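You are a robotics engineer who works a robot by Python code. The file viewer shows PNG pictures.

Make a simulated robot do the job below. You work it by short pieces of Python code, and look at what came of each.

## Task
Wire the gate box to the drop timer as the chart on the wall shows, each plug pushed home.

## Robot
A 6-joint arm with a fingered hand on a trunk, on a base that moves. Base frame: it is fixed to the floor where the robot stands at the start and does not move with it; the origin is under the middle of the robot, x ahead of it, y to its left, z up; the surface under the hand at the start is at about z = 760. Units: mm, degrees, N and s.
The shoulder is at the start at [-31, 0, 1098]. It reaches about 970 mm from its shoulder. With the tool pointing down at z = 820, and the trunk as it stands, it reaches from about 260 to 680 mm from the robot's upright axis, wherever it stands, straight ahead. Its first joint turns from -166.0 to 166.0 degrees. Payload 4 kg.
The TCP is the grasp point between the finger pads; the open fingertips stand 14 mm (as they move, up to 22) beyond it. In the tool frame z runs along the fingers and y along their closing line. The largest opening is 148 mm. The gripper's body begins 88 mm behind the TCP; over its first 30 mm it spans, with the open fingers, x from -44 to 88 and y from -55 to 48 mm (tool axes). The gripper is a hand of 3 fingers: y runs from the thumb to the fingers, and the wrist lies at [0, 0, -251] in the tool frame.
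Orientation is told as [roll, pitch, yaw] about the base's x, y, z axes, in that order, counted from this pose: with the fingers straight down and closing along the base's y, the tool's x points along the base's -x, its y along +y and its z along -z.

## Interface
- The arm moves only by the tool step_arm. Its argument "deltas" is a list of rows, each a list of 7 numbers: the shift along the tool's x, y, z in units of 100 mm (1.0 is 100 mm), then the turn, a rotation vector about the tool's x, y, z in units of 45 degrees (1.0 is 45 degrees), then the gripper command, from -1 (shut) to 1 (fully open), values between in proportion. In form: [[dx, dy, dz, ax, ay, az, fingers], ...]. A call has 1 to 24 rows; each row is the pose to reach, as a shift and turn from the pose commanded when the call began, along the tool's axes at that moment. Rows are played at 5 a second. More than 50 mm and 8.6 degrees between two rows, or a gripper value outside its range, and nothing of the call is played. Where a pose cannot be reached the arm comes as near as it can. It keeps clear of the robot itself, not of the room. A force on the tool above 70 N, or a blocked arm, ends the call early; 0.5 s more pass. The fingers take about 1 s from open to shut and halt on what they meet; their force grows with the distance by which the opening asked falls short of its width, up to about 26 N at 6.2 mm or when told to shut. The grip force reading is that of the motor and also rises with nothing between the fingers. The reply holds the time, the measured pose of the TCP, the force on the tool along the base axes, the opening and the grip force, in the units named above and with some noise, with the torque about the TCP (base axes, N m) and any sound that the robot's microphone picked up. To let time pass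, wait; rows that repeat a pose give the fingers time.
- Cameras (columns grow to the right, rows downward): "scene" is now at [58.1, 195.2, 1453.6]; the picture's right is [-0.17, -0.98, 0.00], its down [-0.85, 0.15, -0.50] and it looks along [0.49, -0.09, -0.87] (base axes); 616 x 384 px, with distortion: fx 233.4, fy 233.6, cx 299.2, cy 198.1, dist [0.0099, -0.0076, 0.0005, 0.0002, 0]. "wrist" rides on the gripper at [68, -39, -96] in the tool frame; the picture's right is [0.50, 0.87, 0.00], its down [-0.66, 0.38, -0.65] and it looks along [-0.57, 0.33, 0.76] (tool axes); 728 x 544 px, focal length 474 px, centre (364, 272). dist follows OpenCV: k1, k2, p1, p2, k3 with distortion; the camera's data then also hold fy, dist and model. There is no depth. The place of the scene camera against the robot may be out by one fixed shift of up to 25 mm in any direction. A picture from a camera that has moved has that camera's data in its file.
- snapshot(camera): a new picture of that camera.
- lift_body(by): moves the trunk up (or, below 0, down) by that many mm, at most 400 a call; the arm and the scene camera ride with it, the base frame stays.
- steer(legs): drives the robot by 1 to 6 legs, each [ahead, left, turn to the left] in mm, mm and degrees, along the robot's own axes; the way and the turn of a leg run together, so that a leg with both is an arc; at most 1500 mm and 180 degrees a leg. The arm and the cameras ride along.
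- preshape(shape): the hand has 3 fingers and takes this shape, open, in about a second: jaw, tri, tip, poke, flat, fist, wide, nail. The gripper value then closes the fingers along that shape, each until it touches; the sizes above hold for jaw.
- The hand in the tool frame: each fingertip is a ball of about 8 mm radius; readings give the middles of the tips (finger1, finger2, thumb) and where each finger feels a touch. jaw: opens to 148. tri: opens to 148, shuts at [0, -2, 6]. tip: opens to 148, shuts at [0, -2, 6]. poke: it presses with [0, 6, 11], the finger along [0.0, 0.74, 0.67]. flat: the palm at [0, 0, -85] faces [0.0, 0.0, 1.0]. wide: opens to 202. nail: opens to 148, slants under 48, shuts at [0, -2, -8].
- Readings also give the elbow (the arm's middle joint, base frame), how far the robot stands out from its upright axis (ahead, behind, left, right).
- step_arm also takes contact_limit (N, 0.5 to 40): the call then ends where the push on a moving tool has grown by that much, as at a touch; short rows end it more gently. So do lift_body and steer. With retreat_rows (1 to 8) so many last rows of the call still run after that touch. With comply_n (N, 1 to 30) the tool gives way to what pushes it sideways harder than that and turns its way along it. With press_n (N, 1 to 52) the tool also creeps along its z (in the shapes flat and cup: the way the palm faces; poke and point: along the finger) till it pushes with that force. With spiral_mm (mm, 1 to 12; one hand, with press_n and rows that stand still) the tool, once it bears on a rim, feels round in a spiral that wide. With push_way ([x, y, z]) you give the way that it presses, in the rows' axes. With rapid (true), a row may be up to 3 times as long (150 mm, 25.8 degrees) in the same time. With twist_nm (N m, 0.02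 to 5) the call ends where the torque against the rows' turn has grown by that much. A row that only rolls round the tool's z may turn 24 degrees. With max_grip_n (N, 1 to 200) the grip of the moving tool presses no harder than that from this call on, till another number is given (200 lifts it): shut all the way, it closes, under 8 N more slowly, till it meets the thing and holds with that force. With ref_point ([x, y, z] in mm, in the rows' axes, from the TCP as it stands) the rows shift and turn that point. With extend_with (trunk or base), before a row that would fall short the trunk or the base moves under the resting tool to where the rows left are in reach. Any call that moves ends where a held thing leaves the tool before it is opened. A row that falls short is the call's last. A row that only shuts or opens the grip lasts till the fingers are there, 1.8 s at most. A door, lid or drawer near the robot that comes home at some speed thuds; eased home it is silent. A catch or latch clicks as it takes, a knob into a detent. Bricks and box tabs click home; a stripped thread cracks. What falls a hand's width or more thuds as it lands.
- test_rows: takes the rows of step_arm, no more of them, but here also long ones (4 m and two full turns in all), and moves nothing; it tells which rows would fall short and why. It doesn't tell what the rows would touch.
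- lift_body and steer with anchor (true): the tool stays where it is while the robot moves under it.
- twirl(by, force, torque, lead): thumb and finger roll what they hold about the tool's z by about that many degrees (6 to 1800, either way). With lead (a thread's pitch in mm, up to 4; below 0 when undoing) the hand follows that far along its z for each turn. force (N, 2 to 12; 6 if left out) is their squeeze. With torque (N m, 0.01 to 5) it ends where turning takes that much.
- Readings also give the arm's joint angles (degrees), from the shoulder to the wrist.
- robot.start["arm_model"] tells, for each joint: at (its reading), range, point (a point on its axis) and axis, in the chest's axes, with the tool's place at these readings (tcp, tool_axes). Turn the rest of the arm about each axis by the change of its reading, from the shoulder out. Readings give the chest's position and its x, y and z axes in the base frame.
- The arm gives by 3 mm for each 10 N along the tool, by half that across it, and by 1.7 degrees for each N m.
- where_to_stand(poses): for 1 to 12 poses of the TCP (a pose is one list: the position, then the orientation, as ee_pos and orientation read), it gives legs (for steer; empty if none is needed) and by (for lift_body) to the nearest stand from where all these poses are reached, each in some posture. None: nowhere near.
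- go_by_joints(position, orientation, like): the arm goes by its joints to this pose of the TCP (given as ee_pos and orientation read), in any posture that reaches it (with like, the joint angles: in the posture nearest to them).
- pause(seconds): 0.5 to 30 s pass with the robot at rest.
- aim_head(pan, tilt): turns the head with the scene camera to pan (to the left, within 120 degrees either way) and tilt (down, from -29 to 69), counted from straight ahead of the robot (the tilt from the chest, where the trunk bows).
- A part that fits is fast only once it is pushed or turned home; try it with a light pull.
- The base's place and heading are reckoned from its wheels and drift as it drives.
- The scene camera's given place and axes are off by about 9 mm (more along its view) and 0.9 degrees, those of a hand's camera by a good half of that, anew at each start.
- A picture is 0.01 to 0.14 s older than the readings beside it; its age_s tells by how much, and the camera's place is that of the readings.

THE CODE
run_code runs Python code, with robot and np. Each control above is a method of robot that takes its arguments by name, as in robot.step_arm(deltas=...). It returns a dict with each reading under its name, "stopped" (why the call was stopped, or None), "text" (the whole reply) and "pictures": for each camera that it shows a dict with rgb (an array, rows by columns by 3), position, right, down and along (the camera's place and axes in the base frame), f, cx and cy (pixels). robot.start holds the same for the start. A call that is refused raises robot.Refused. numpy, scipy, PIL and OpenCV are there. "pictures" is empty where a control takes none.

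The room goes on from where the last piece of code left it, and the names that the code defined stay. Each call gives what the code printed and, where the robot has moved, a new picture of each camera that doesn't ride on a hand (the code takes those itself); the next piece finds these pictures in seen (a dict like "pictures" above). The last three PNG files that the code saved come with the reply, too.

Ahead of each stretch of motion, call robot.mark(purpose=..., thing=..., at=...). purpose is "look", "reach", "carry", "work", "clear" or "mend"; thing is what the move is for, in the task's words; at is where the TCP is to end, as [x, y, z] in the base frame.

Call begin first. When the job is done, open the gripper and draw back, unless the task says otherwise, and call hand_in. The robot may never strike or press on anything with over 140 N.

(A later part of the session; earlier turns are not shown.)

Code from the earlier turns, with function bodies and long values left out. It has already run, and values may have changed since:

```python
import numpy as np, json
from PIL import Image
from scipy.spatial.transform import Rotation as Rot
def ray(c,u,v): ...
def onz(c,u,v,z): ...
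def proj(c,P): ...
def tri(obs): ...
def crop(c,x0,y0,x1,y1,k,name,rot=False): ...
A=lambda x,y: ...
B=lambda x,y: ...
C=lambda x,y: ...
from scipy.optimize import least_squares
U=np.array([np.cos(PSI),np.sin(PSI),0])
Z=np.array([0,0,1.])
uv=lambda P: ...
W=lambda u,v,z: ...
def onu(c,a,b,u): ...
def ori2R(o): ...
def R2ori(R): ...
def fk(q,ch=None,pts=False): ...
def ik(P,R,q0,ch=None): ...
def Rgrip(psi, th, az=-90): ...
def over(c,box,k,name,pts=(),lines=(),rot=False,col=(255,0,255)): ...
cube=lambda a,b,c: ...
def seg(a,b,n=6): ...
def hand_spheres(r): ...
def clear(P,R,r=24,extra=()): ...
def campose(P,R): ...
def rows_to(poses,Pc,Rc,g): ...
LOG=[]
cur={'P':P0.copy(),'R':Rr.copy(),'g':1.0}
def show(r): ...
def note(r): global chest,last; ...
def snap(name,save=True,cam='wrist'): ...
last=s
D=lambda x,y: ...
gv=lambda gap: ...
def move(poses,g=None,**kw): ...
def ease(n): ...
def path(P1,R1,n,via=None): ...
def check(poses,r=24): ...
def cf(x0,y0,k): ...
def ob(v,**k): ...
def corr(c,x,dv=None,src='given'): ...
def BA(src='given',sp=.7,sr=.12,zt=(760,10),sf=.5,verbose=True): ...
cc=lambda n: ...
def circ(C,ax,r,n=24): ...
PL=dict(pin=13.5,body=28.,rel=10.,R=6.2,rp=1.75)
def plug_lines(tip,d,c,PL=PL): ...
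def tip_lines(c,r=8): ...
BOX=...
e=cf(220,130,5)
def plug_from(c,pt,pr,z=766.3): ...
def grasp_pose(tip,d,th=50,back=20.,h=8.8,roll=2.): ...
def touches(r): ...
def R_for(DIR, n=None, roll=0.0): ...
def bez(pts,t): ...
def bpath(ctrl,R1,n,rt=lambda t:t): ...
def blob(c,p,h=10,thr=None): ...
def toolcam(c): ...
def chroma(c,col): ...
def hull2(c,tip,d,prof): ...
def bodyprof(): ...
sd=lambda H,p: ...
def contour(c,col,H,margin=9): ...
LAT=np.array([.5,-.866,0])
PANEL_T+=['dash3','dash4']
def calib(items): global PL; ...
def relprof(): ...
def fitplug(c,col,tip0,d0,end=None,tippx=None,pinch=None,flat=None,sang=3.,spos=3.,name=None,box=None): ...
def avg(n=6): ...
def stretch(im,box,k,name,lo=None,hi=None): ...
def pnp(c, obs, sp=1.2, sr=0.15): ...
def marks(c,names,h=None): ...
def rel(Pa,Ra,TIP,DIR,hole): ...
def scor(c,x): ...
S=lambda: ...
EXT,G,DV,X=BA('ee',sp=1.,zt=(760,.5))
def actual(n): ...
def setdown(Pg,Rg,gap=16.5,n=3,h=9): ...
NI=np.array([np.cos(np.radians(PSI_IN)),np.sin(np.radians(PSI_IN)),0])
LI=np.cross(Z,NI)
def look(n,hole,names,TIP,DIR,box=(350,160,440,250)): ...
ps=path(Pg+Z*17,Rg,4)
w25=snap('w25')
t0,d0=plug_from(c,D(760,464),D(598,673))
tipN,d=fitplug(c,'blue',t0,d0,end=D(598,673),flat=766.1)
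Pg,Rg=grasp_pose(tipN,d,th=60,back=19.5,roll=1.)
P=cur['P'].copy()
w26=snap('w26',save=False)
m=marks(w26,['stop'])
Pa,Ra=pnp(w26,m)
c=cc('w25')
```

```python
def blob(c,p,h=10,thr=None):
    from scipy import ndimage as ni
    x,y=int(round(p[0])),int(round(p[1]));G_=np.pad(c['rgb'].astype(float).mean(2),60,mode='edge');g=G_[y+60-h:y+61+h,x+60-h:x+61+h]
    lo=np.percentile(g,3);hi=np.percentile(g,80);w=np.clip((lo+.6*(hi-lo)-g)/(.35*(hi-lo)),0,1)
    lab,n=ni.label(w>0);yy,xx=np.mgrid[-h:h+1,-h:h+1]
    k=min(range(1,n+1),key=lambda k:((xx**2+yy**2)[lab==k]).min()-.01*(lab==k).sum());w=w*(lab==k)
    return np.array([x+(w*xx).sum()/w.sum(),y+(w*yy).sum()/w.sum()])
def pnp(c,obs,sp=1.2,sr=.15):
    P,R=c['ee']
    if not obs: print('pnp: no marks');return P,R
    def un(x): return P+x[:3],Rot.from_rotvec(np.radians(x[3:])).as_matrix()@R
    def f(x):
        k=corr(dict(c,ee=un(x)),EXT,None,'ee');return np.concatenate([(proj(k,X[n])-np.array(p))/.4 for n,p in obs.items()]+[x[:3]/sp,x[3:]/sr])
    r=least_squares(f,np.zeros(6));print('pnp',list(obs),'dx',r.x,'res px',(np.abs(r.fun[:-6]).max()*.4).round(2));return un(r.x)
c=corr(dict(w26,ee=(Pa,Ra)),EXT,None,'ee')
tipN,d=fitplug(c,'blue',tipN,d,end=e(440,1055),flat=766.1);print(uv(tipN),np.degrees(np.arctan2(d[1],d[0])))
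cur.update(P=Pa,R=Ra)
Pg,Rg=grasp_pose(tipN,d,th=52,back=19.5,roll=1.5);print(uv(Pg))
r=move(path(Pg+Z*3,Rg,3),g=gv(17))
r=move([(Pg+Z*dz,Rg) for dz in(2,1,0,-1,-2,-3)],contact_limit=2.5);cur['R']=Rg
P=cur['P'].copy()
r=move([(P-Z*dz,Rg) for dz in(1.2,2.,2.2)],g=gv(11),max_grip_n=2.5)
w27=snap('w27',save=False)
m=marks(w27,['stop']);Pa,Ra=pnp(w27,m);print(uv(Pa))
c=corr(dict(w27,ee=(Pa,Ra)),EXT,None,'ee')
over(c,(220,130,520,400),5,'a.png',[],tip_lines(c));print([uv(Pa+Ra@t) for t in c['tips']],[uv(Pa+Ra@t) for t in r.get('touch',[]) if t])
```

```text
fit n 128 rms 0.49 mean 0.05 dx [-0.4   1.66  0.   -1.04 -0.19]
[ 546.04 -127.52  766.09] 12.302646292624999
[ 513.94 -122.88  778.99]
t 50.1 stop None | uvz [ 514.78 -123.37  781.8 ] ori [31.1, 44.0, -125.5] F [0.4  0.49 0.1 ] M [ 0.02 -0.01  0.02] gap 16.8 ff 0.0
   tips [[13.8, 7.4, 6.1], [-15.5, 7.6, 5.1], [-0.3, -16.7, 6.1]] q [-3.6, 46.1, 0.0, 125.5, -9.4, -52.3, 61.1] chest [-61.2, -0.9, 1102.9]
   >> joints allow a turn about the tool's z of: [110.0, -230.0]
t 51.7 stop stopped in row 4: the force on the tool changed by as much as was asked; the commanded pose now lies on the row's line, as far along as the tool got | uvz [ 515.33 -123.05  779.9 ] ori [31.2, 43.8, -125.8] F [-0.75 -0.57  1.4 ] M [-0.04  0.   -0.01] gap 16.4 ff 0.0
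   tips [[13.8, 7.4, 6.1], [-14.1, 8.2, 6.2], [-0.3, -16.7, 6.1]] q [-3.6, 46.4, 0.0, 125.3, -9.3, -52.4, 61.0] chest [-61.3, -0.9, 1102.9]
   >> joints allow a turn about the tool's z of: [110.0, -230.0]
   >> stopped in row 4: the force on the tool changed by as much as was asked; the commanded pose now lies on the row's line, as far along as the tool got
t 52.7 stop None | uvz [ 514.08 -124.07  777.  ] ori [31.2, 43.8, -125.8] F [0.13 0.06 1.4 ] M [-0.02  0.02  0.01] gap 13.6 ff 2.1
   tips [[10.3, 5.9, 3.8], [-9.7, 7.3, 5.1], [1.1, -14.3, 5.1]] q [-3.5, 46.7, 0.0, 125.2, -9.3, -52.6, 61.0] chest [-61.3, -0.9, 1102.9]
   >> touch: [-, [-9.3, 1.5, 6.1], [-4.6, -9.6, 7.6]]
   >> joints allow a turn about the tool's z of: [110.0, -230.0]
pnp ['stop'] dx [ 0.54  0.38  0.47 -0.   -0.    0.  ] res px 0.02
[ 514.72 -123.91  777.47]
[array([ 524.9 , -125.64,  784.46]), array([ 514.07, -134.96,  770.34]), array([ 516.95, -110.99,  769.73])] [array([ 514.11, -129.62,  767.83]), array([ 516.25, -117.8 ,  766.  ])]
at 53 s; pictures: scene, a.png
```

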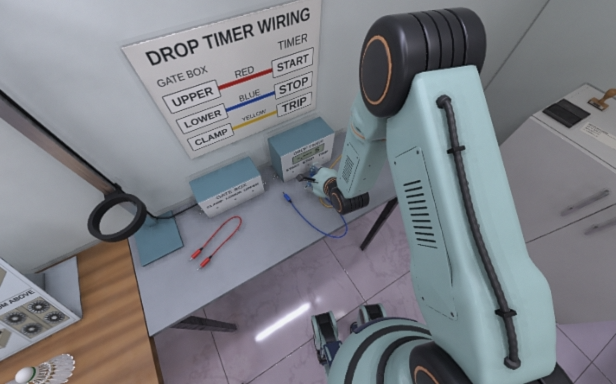

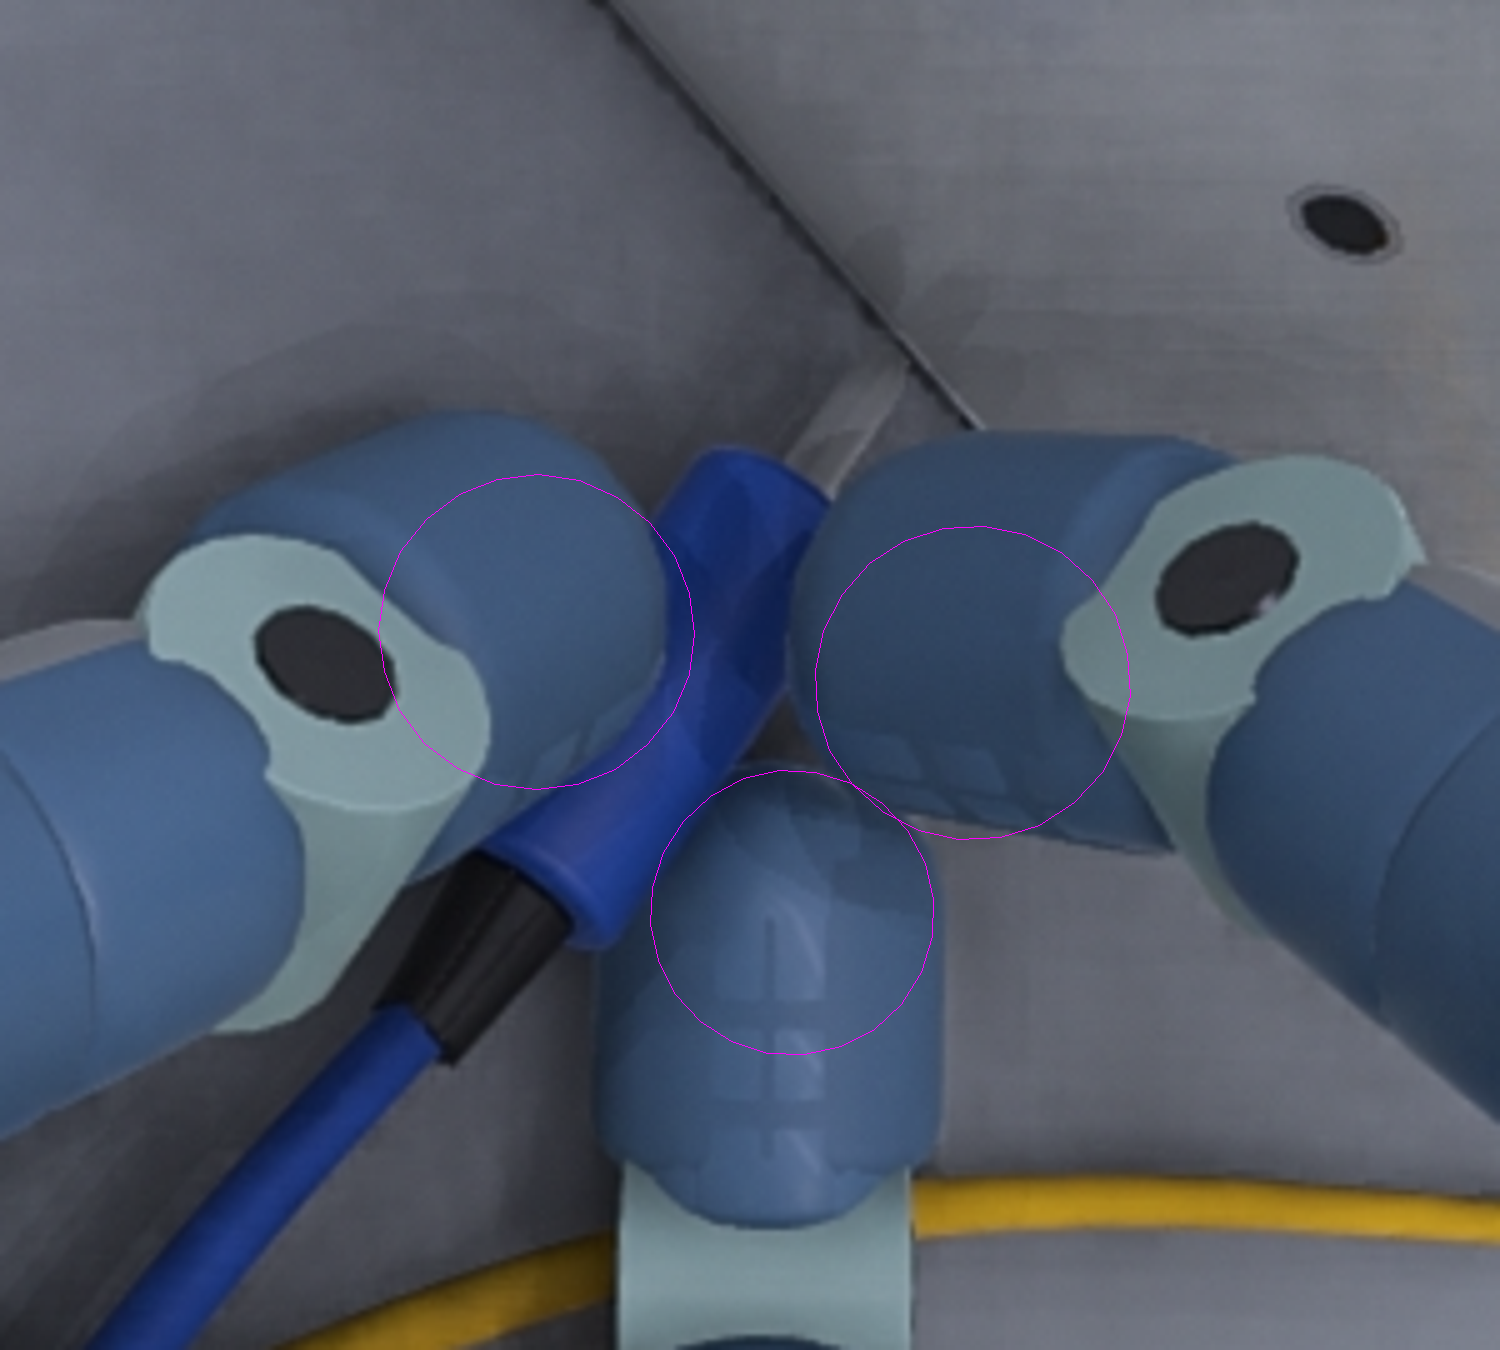

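```python
tipN,d=fitplug(c,'blue',tipN,d,end=e(415,1035),flat=766.1);print(uv(tipN),np.degrees(np.arctan2(d[1],d[0])))
TIP=Ra.T@(tipN-Pa);DIR=Ra.T@d
def pinch_of(r,TIP,DIR):
    mid=(np.array(r['fingertips'][1])+np.array(r['fingertips'][2]))/2;s_=(TIP-mid)@DIR;return TIP-DIR*s_,s_
PIN,s_=pinch_of(last,TIP,DIR);lat0=(TIP-DIR*(PL['pin']+19))@LAT;print(TIP,DIR,PIN,s_)
cur.update(P=Pa,R=Ra)
hd=lambda a:Rot.from_euler('z',a,degrees=True).apply(NI)
CT=W(552.3,-22.6,896.8);n1=hd(-45);R1=R_for(DIR,n1);P1=CT+Z*(6+8)+n1*1-R1@PIN
ps=bpath([cur['P']+Z*70-NI*14,W(490,-30,935),P1+Z*10-n1*25,P1],R1,20);check(ps,14)
def boxd(p,n):
    lo,hi=BOX[n];p=uv(p);return np.linalg.norm(np.maximum(np.maximum(np.array(lo)-p,p-np.array(hi)),0))
print([round(min(boxd(P+R@(TIP-DIR*k),'timer') for k in(0,13,27,40)),1) for P,R in ps])
```

```text
fit n 139 rms 0.5 mean -0.06 dx [ 0.47  1.11 -0.   -1.43 -0.25]
[ 546.99 -125.85  766.09] 13.751117720160964
[10.85  2.94 32.37] [0.55 0.28 0.79] [-6.5  -5.96  7.52] 31.588886590403554
clear {'gate': 62, 'timer': 9, 'wall': 59, 'ring': 184, 'post': 263, 'table': 7} step [17.8  2.4] q min [-35.15  26.2    0.   112.69  -6.94 -51.9   21.27] max [ -4.37  45.34   0.   132.73  84.55 -42.53  60.66]
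[np.float64(5.7), np.float64(7.7), np.float64(9.8), np.float64(11.9), np.float64(13.7), np.float64(15.1), np.float64(15.8), np.float64(15.6), np.float64(14.5), np.float64(12.3), np.float64(9.3), np.float64(10.2), np.float64(13.5), np.float64(16.3), np.float64(17.6), np.float64(17.8), np.float64(17.2), np.float64(16.1), np.float64(14.9), np.float64(13.8)]
at 53 s; pictures: none, as the robot has not moved
```

```python
robot.mark(purpose='carry',thing='blue plug, to seat it in the fingers on the timer\'s corner',at=[float(x) for x in P1])
r=move(ps)
w28=snap('w28',save=False);c=corr(w28,EXT,None,'ee');P,R=c['ee']
cl=lambda C,sg:[[C,C+NI*60],[C,C+sg*LI*60],[C,C-Z*60]]
over(c,(0,0,728,544),2,'b.png',[X['tTL']],plug_lines(P+R@TIP,R@DIR,c)+cl(CT,-1))
over(c,(220,130,520,400),5,'a.png',[X['tTL']],cl(CT,-1))
```

```text
t 56.1 stop stopped in row 15: the held thing left the tool; the commanded pose is now the measured one | uvz [522.43 -26.7  924.1 ] ori [32.3, 42.6, -151.5] F [ 0.42 -0.59 -0.5 ] M [0.03 0.01 0.01] gap 11.6 ff 2.5
   tips [[9.1, 5.1, 5.1], [-9.2, 5.4, 3.7], [0.2, -12.5, 5.6]] q [-32.0, 26.2, 0.0, 125.2, 63.8, -43.2, 32.9] chest [-61.2, -1.0, 1103.0]
   >> joints allow a turn about the tool's z of: [140.0, -200.0]
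   >> stopped in row 15: the held thing left the tool; the commanded pose is now the measured one
at 56 s; pictures: scene, b.png, a.png
```

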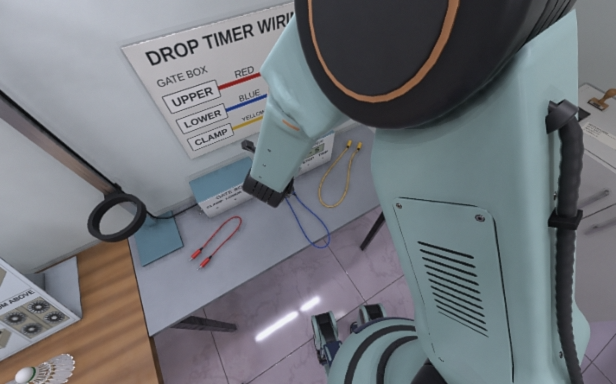

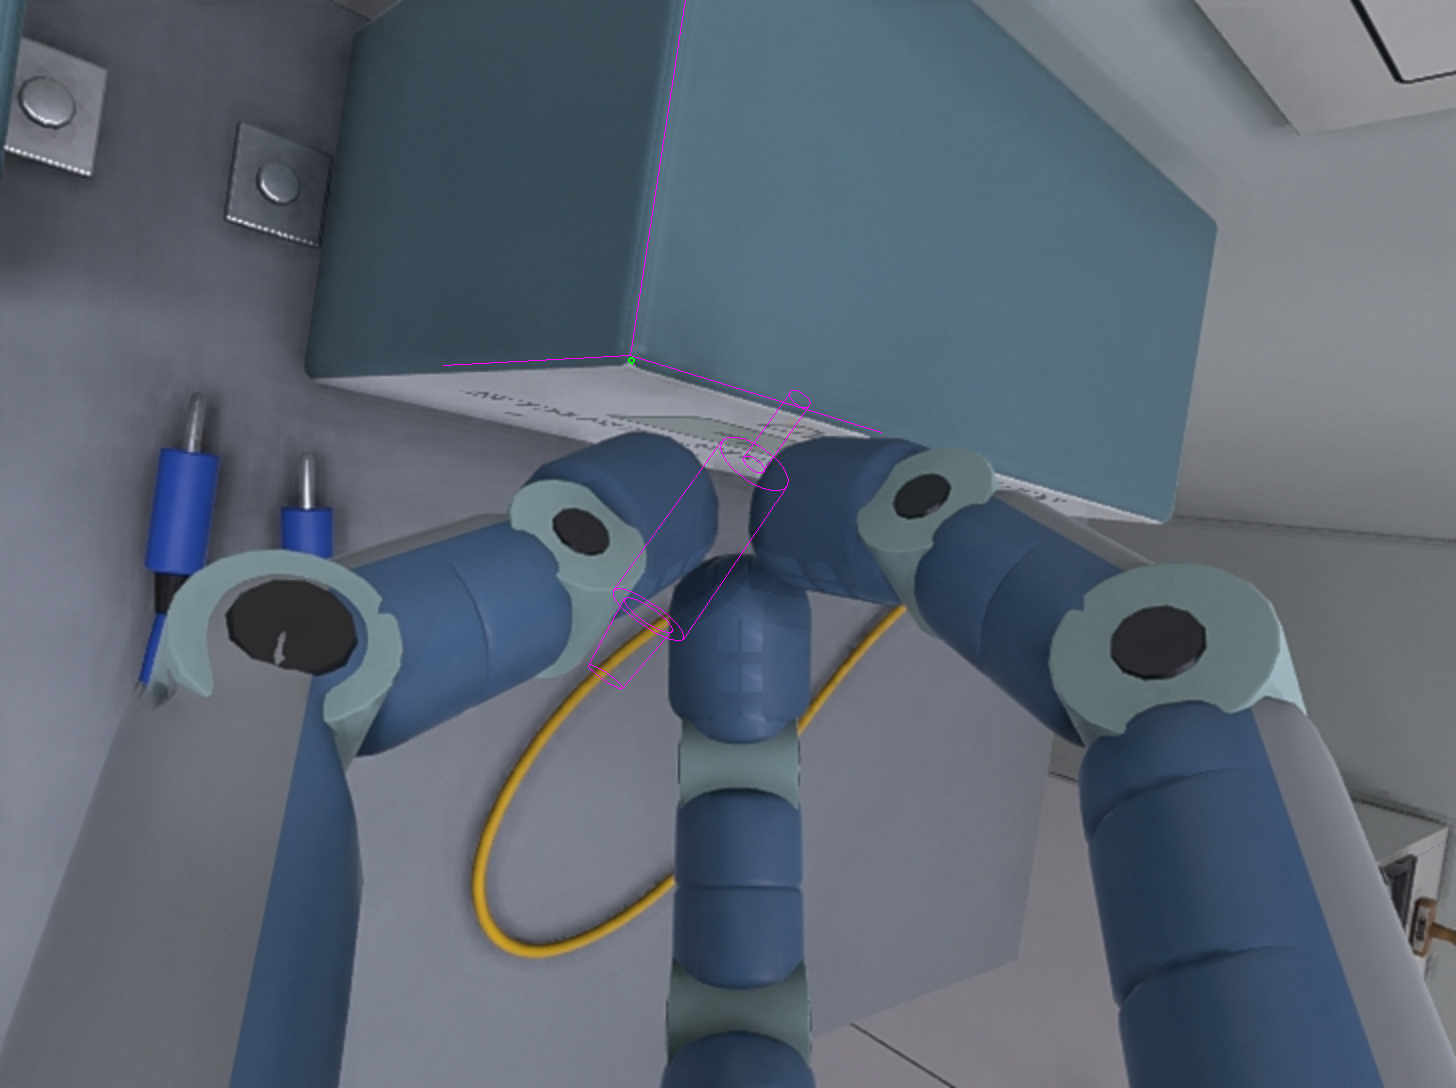

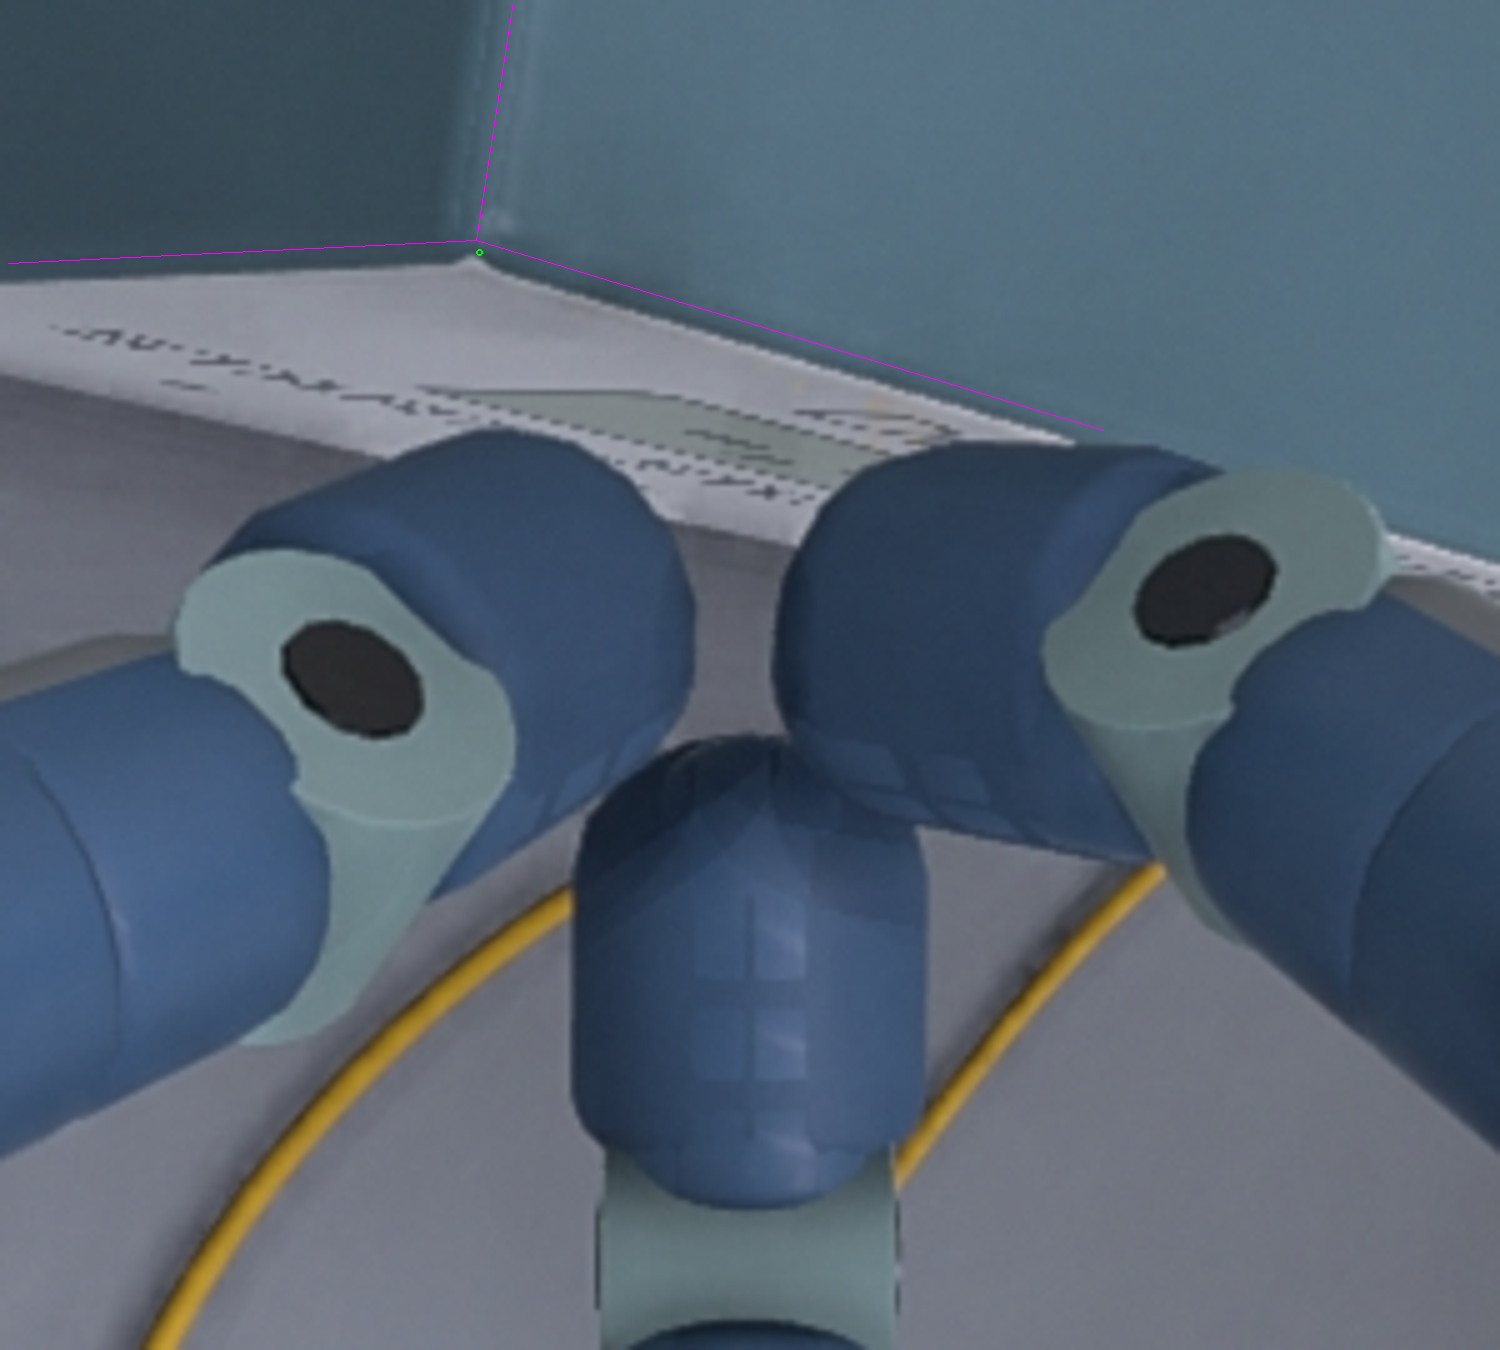

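```python
print(LOG[-1]['text'][-300:])
ob('w28',tTL=e(473,257),tBL=D(313,379),screw=D(278,182))
EXT,G,DV,X=BA('ee',sp=1.,zt=(760,.5),verbose=False);print(EXT,G,DV['w28'])
c=cc('w28')
tF,dF=plug_from(c,D(198,395),D(163,614))
tF,dF=fitplug(c,'blue',tF,dF,end=None,tippx=D(198,398),flat=766.1);print(uv(tF),np.degrees(np.arctan2(dF[1],dF[0])))
print('N tip',uv(onz(c,*D(308,454),766)),'N front',uv(onz(c,*D(307,515),766)))
over(c,(40,170,220,370),7,'a.png',[],plug_lines(tF,dF,c))
Image.fromarray(seen['scene']['rgb'][130:290,170:400]).resize((1610,1120),Image.BICUBIC).save('c.png')
```

```text
[-2.1, 0.5, 0.2]
stands out: [522.0, 293.0, 344.0, 260.0]
chest position: [-61.2, -1.0, 1103.0]
chest axes: [[0.988, 0.0, -0.1541], [0.0, 1.0, 0.0001], [0.1541, -0.0001, 0.988]]
head pan, tilt: [-10.0, 60.0]
stopped in row 15: the held thing left the tool; the commanded pose is now the measured one
[-1.81 -8.38  1.62  0.07 -0.3  -0.2   0.  ] [760.15  20.93 551.81 552.6 ] [ 0.26 -0.11  0.3   0.05 -0.04 -0.01]
plug [541.93   1.43 766.3 ] heading 20.4 len 50.9
fit n 210 rms 0.21 mean 0.06 dx [ 0.24 -0.54 -0.2  -0.83 -0.13]
[542.     1.31 766.1 ] 21.217160246162962
N tip [532.68 -24.62 766.  ] N front [517.58 -26.54 766.  ]
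at 56 s; pictures: a.png, c.png
```

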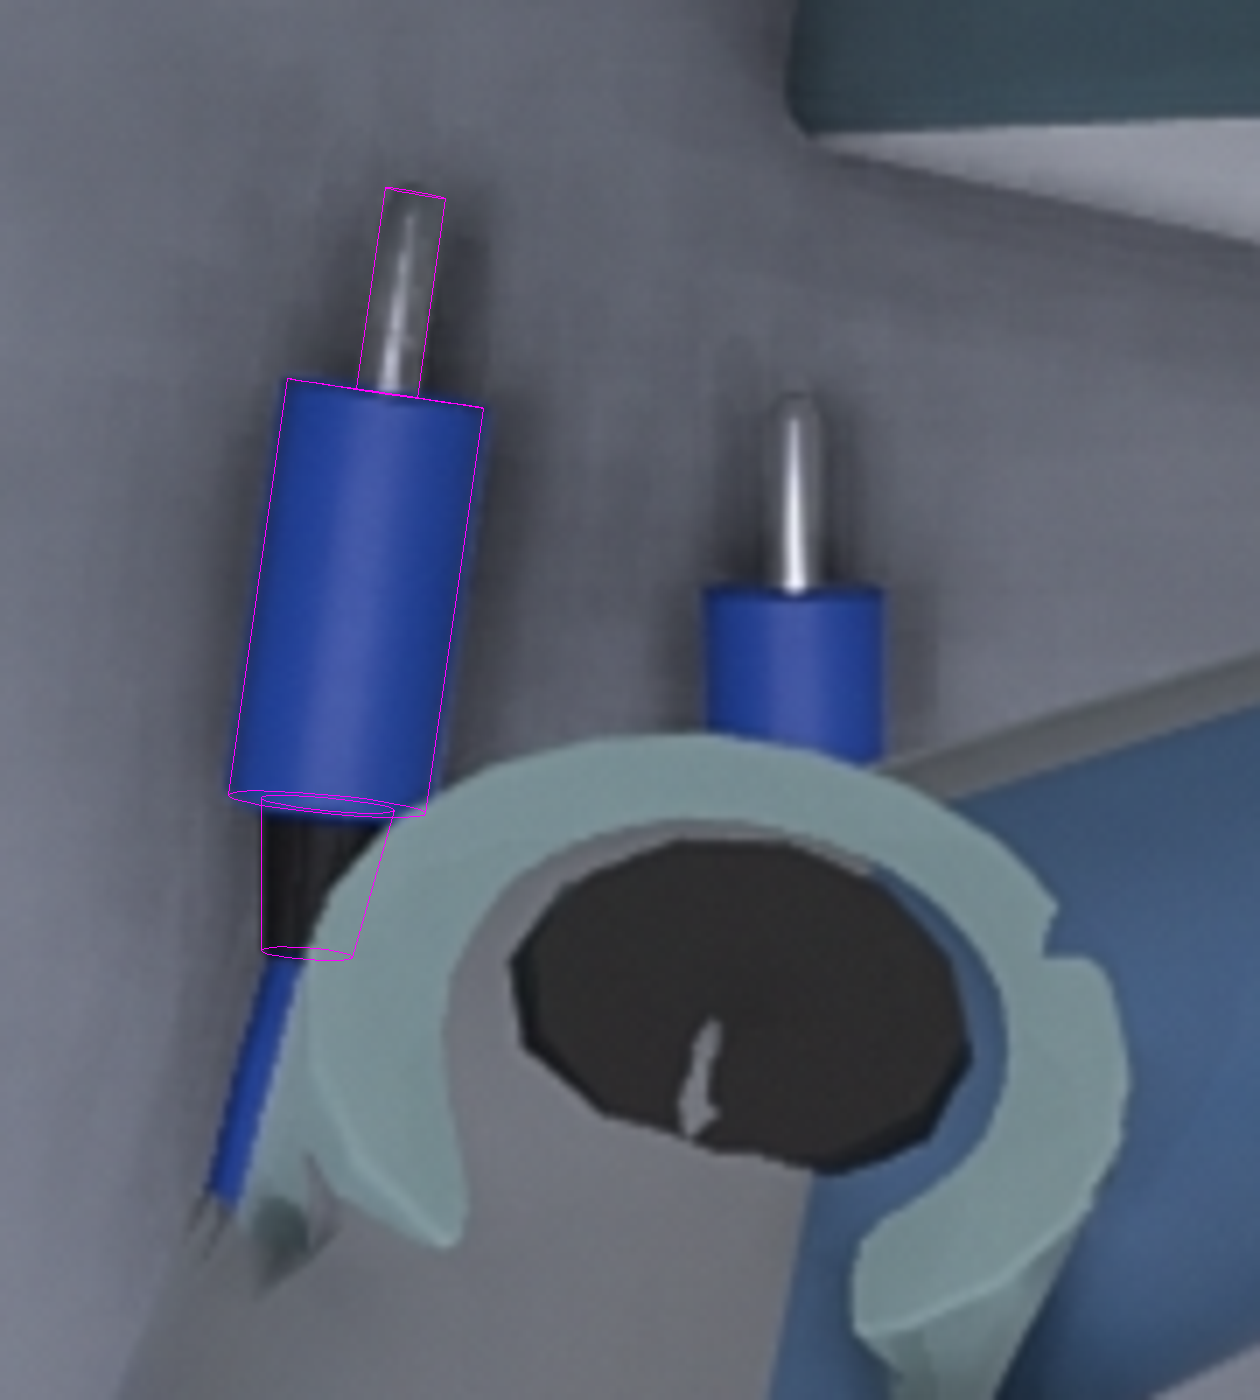

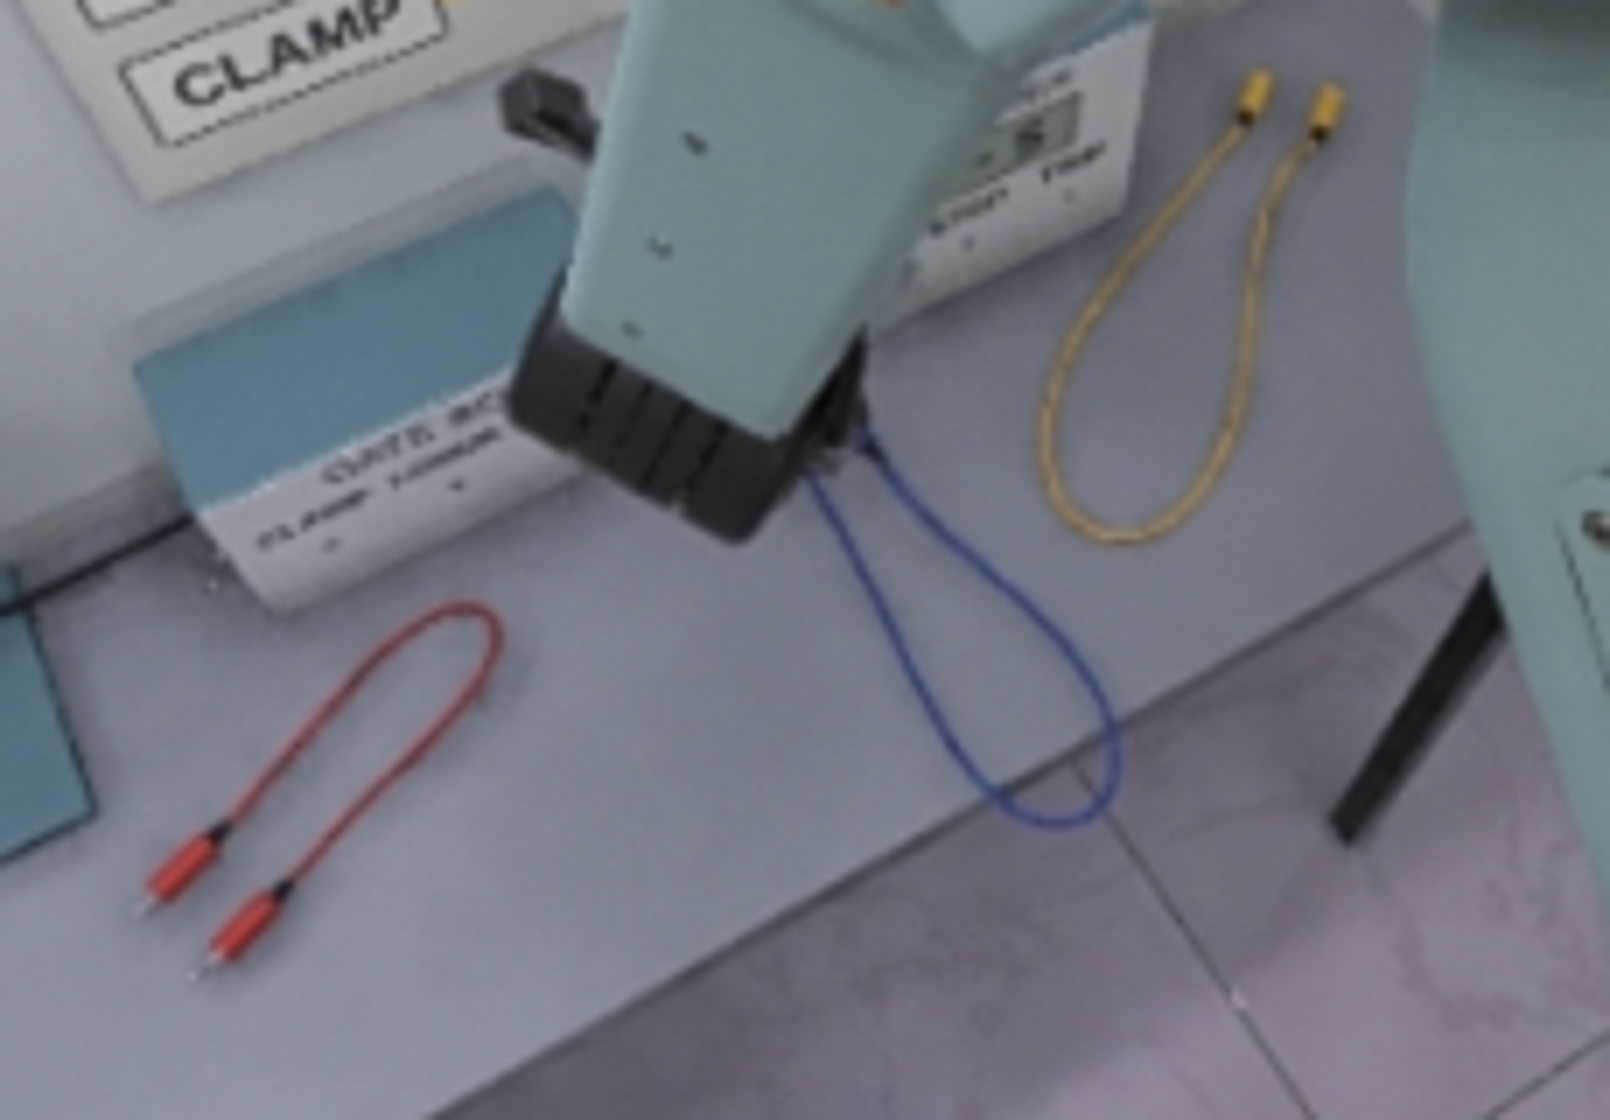

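```python
Pa,Ra=actual('w28');cur.update(P=Pa,R=Ra)
tN=W(532.5,-24.6,766.1);dN=hd(8)
Pg,Rg=grasp_pose(tN,dN,th=56,back=19.5,roll=1.5)
robot.mark(purpose='mend',thing='blue lead, dropped plug',at=[float(x) for x in Pg])
ps=path(Pg+Z*15,Rg,11,via=W(490,-30,880));check(ps,20)
r=move(ps,g=gv(24))
w29=snap('w29',save=False);c=corr(w29,EXT,None,'ee')
over(c,(0,0,728,544),2,'b.png',[X[k] for k in PANEL_T+['screw']],plug_lines(tN,dN,c)+plug_lines(tF,dF,c))
```

```text
clear {'gate': 66, 'timer': 20, 'wall': 100, 'ring': 242, 'post': 322, 'table': 12} step [15.6  5. ] q min [-31.24  26.27   0.   126.99 -20.09 -60.89  36.09] max [ -7.93  46.25   0.   135.92  58.44 -42.98  58.92]
t 58.7 stop None | uvz [498.84 -30.39 792.4 ] ori [35.2, 46.9, -106.1] F [ 0.13  0.06 -0.1 ] M [ 0.03  0.03 -0.01] gap 24.1 ff 0.0
   tips [[16.8, 9.9, 5.9], [-17.4, 9.7, 5.8], [-0.5, -20.9, 6.0]] q [-7.8, 46.5, 0.0, 130.7, -20.2, -61.1, 57.7] chest [-61.1, -1.0, 1103.0]
   >> joints allow a turn about the tool's z of: [110.0, -230.0]
at 59 s; pictures: scene, b.png
```

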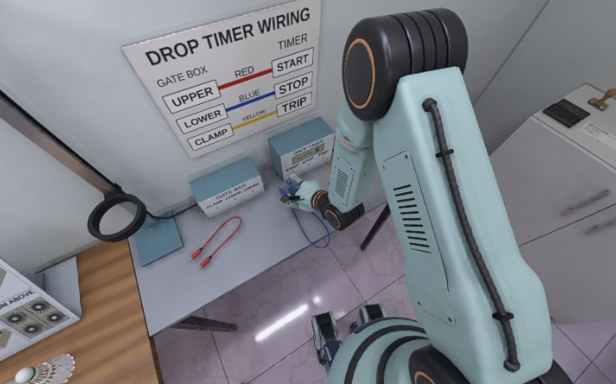

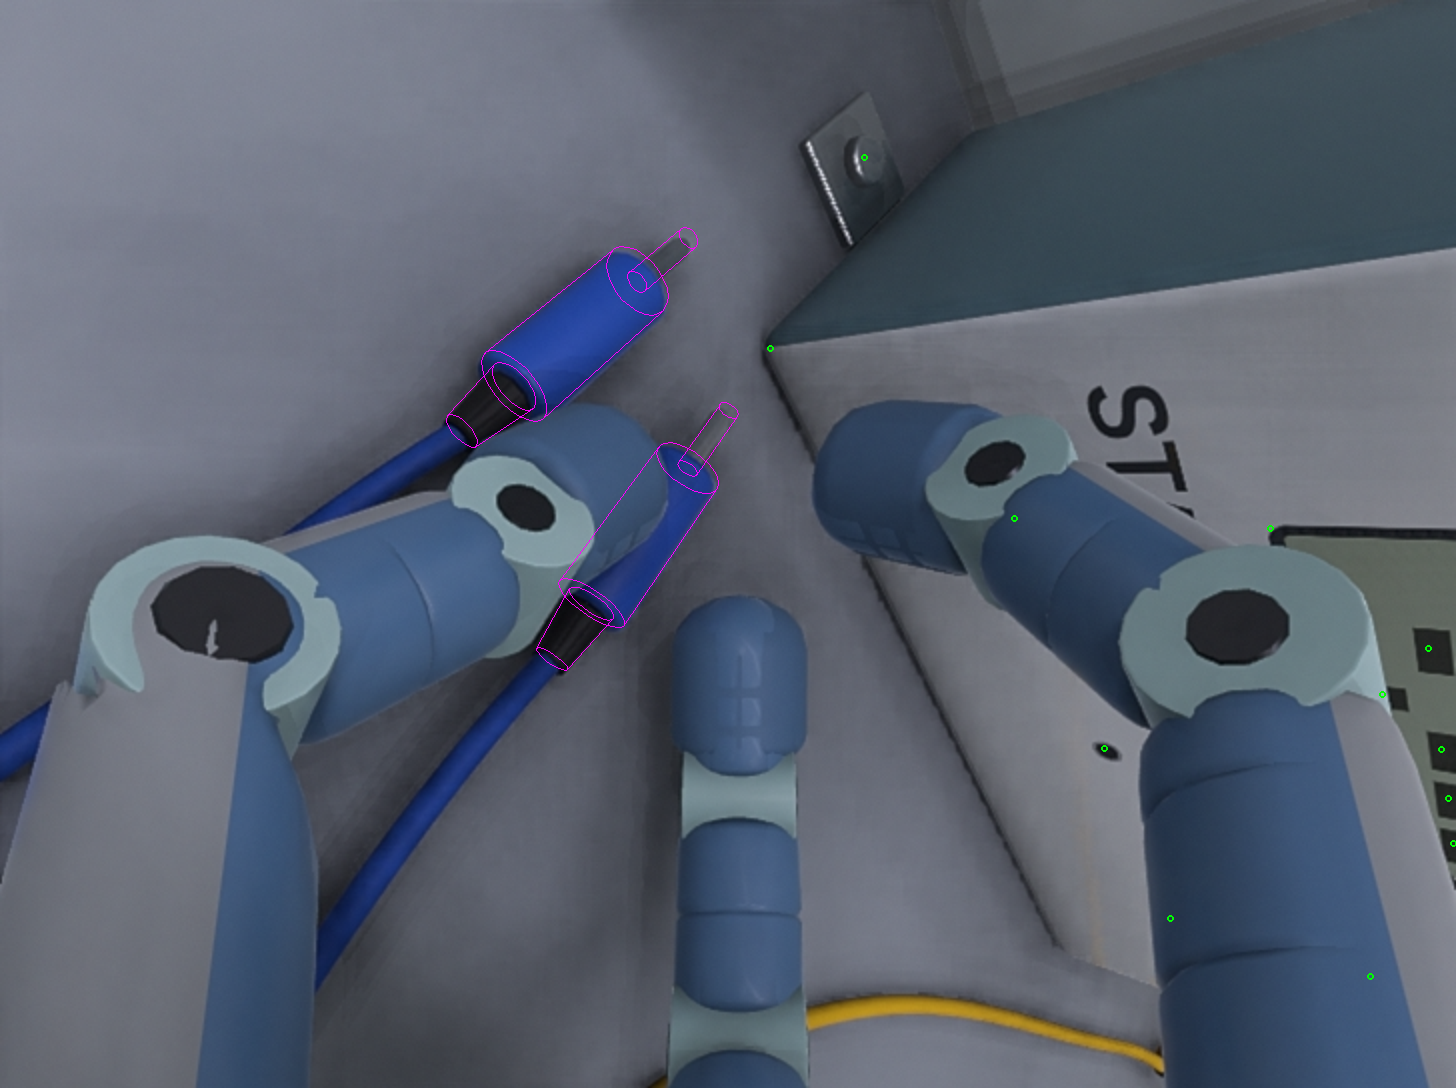

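```python
m=dict(stop=blob(w29,D(1106,750),9),tBL=D(768,348),screw=D(866,160));Pa,Ra=pnp(w29,m);c=corr(dict(w29,ee=(Pa,Ra)),EXT,None,'ee')
tF,dF=fitplug(c,'blue',tF,dF,end=D(458,433),flat=766.1);print(uv(tF),np.degrees(np.arctan2(dF[1],dF[0])))
tN,dN=fitplug(c,'blue',tN,dN,end=D(549,662),flat=766.1);print(uv(tN),np.degrees(np.arctan2(dN[1],dN[0])))
cur.update(P=Pa,R=Ra)
Pg,Rg=grasp_pose(tN,dN,th=58,back=19.,roll=5.);print(uv(Pg))
r=setdown(Pg,Rg,n=2,h=9)
P=cur['P'].copy()
r=move([(P-Z*dz,Rg) for dz in(1.5,2.8,3.)],g=gv(11),max_grip_n=2.5)
w30=snap('w30',save=False)
c=corr(w30,EXT,None,'ee');Pa,Ra=c['ee']
over(c,(0,0,728,544),2,'b.png',[X[k] for k in PANEL_T+['screw']],plug_lines(tN,dN,c)+plug_lines(tF,dF,c))
over(c,(220,130,520,400),5,'a.png',[],tip_lines(c));print([uv(Pa+Ra@t) for t in c['tips']],[uv(Pa+Ra@t) for t in r.get('touch',[]) if t])
```

```text
pnp ['stop', 'tBL', 'screw'] dx [ 0.53 -0.16 -0.13  0.17  0.13  0.17] res px 1.12
fit n 257 rms 0.3 mean 0.05 dx [-0.21 -0.46  0.    0.22  0.03]
[541.64   0.82 766.1 ] 20.992395835593783
fit n 161 rms 0.17 mean -0.04 dx [-0.44 -0.05 -0.   -1.   -0.12]
[531.99 -23.93 766.1 ] 29.961177273384415
[499.52 -29.95 778.94]
t 59.5 stop None | uvz [501.65 -29.22 789.1 ] ori [33.3, 50.7, -106.8] F [-0.38  0.68 -0.2 ] M [-0.01  0.    0.01] gap 20.6 ff 2.9
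   tips [[12.9, 8.1, 5.4], [-12.3, 7.6, 4.6], [-0.3, -16.5, 4.5]] q [-5.9, 48.4, 0.0, 129.6, -25.0, -63.7, 61.4] chest [-61.2, -0.9, 1102.9]
   >> joints allow a turn about the tool's z of: [110.0, -230.0]
t 61.6 stop stopped in row 8: the force on the tool changed by as much as was asked; the commanded pose now lies on the row's line, as far along as the tool got | uvz [499.46 -29.34 778.7 ] ori [33.6, 50.6, -106.6] F [-0.52  0.31  1.1 ] M [-0.05  0.02  0.01] gap 15.8 ff 0.1
   tips [[14.1, 8.5, 5.9], [-11.2, 7.5, 5.1], [-0.2, -16.0, 6.8]] q [-5.8, 50.0, 0.0, 128.9, -24.7, -64.6, 60.9] chest [-61.3, -0.9, 1103.0]
   >> touch: [-, [-34.3, 14.0, -4.0], -]
   >> joints allow a turn about the tool's z of: [110.0, -230.0]
   >> stopped in row 8: the force on the tool changed by as much as was asked; the commanded pose now lies on the row's line, as far along as the tool got
t 62.5 stop None | uvz [498.82 -30.17 776.7 ] ori [33.6, 50.6, -106.6] F [-0.61 -0.19  5.6 ] M [-0.09  0.07  0.01] gap 14.9 ff 2.4
   tips [[10.6, 6.7, 3.5], [-9.0, 9.4, 4.6], [0.5, -14.5, 5.4]] q [-5.8, 50.4, 0.0, 128.7, -24.7, -64.8, 60.7] chest [-61.5, -1.0, 1103.0]
   >> touch: [-, [-30.9, 13.6, -4.1], [-3.7, -8.6, 5.9]]
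   >> joints allow a turn about the tool's z of: [110.0, -230.0]
[array([508.51, -29.91, 785.39]), array([502.91, -41.86, 770.62]), array([497.72, -16.7 , 769.14])] [array([488.87, -57.93, 759.77]), array([498.86, -23.73, 767.7 ])]
at 62 s; pictures: scene, b.png, a.png
```

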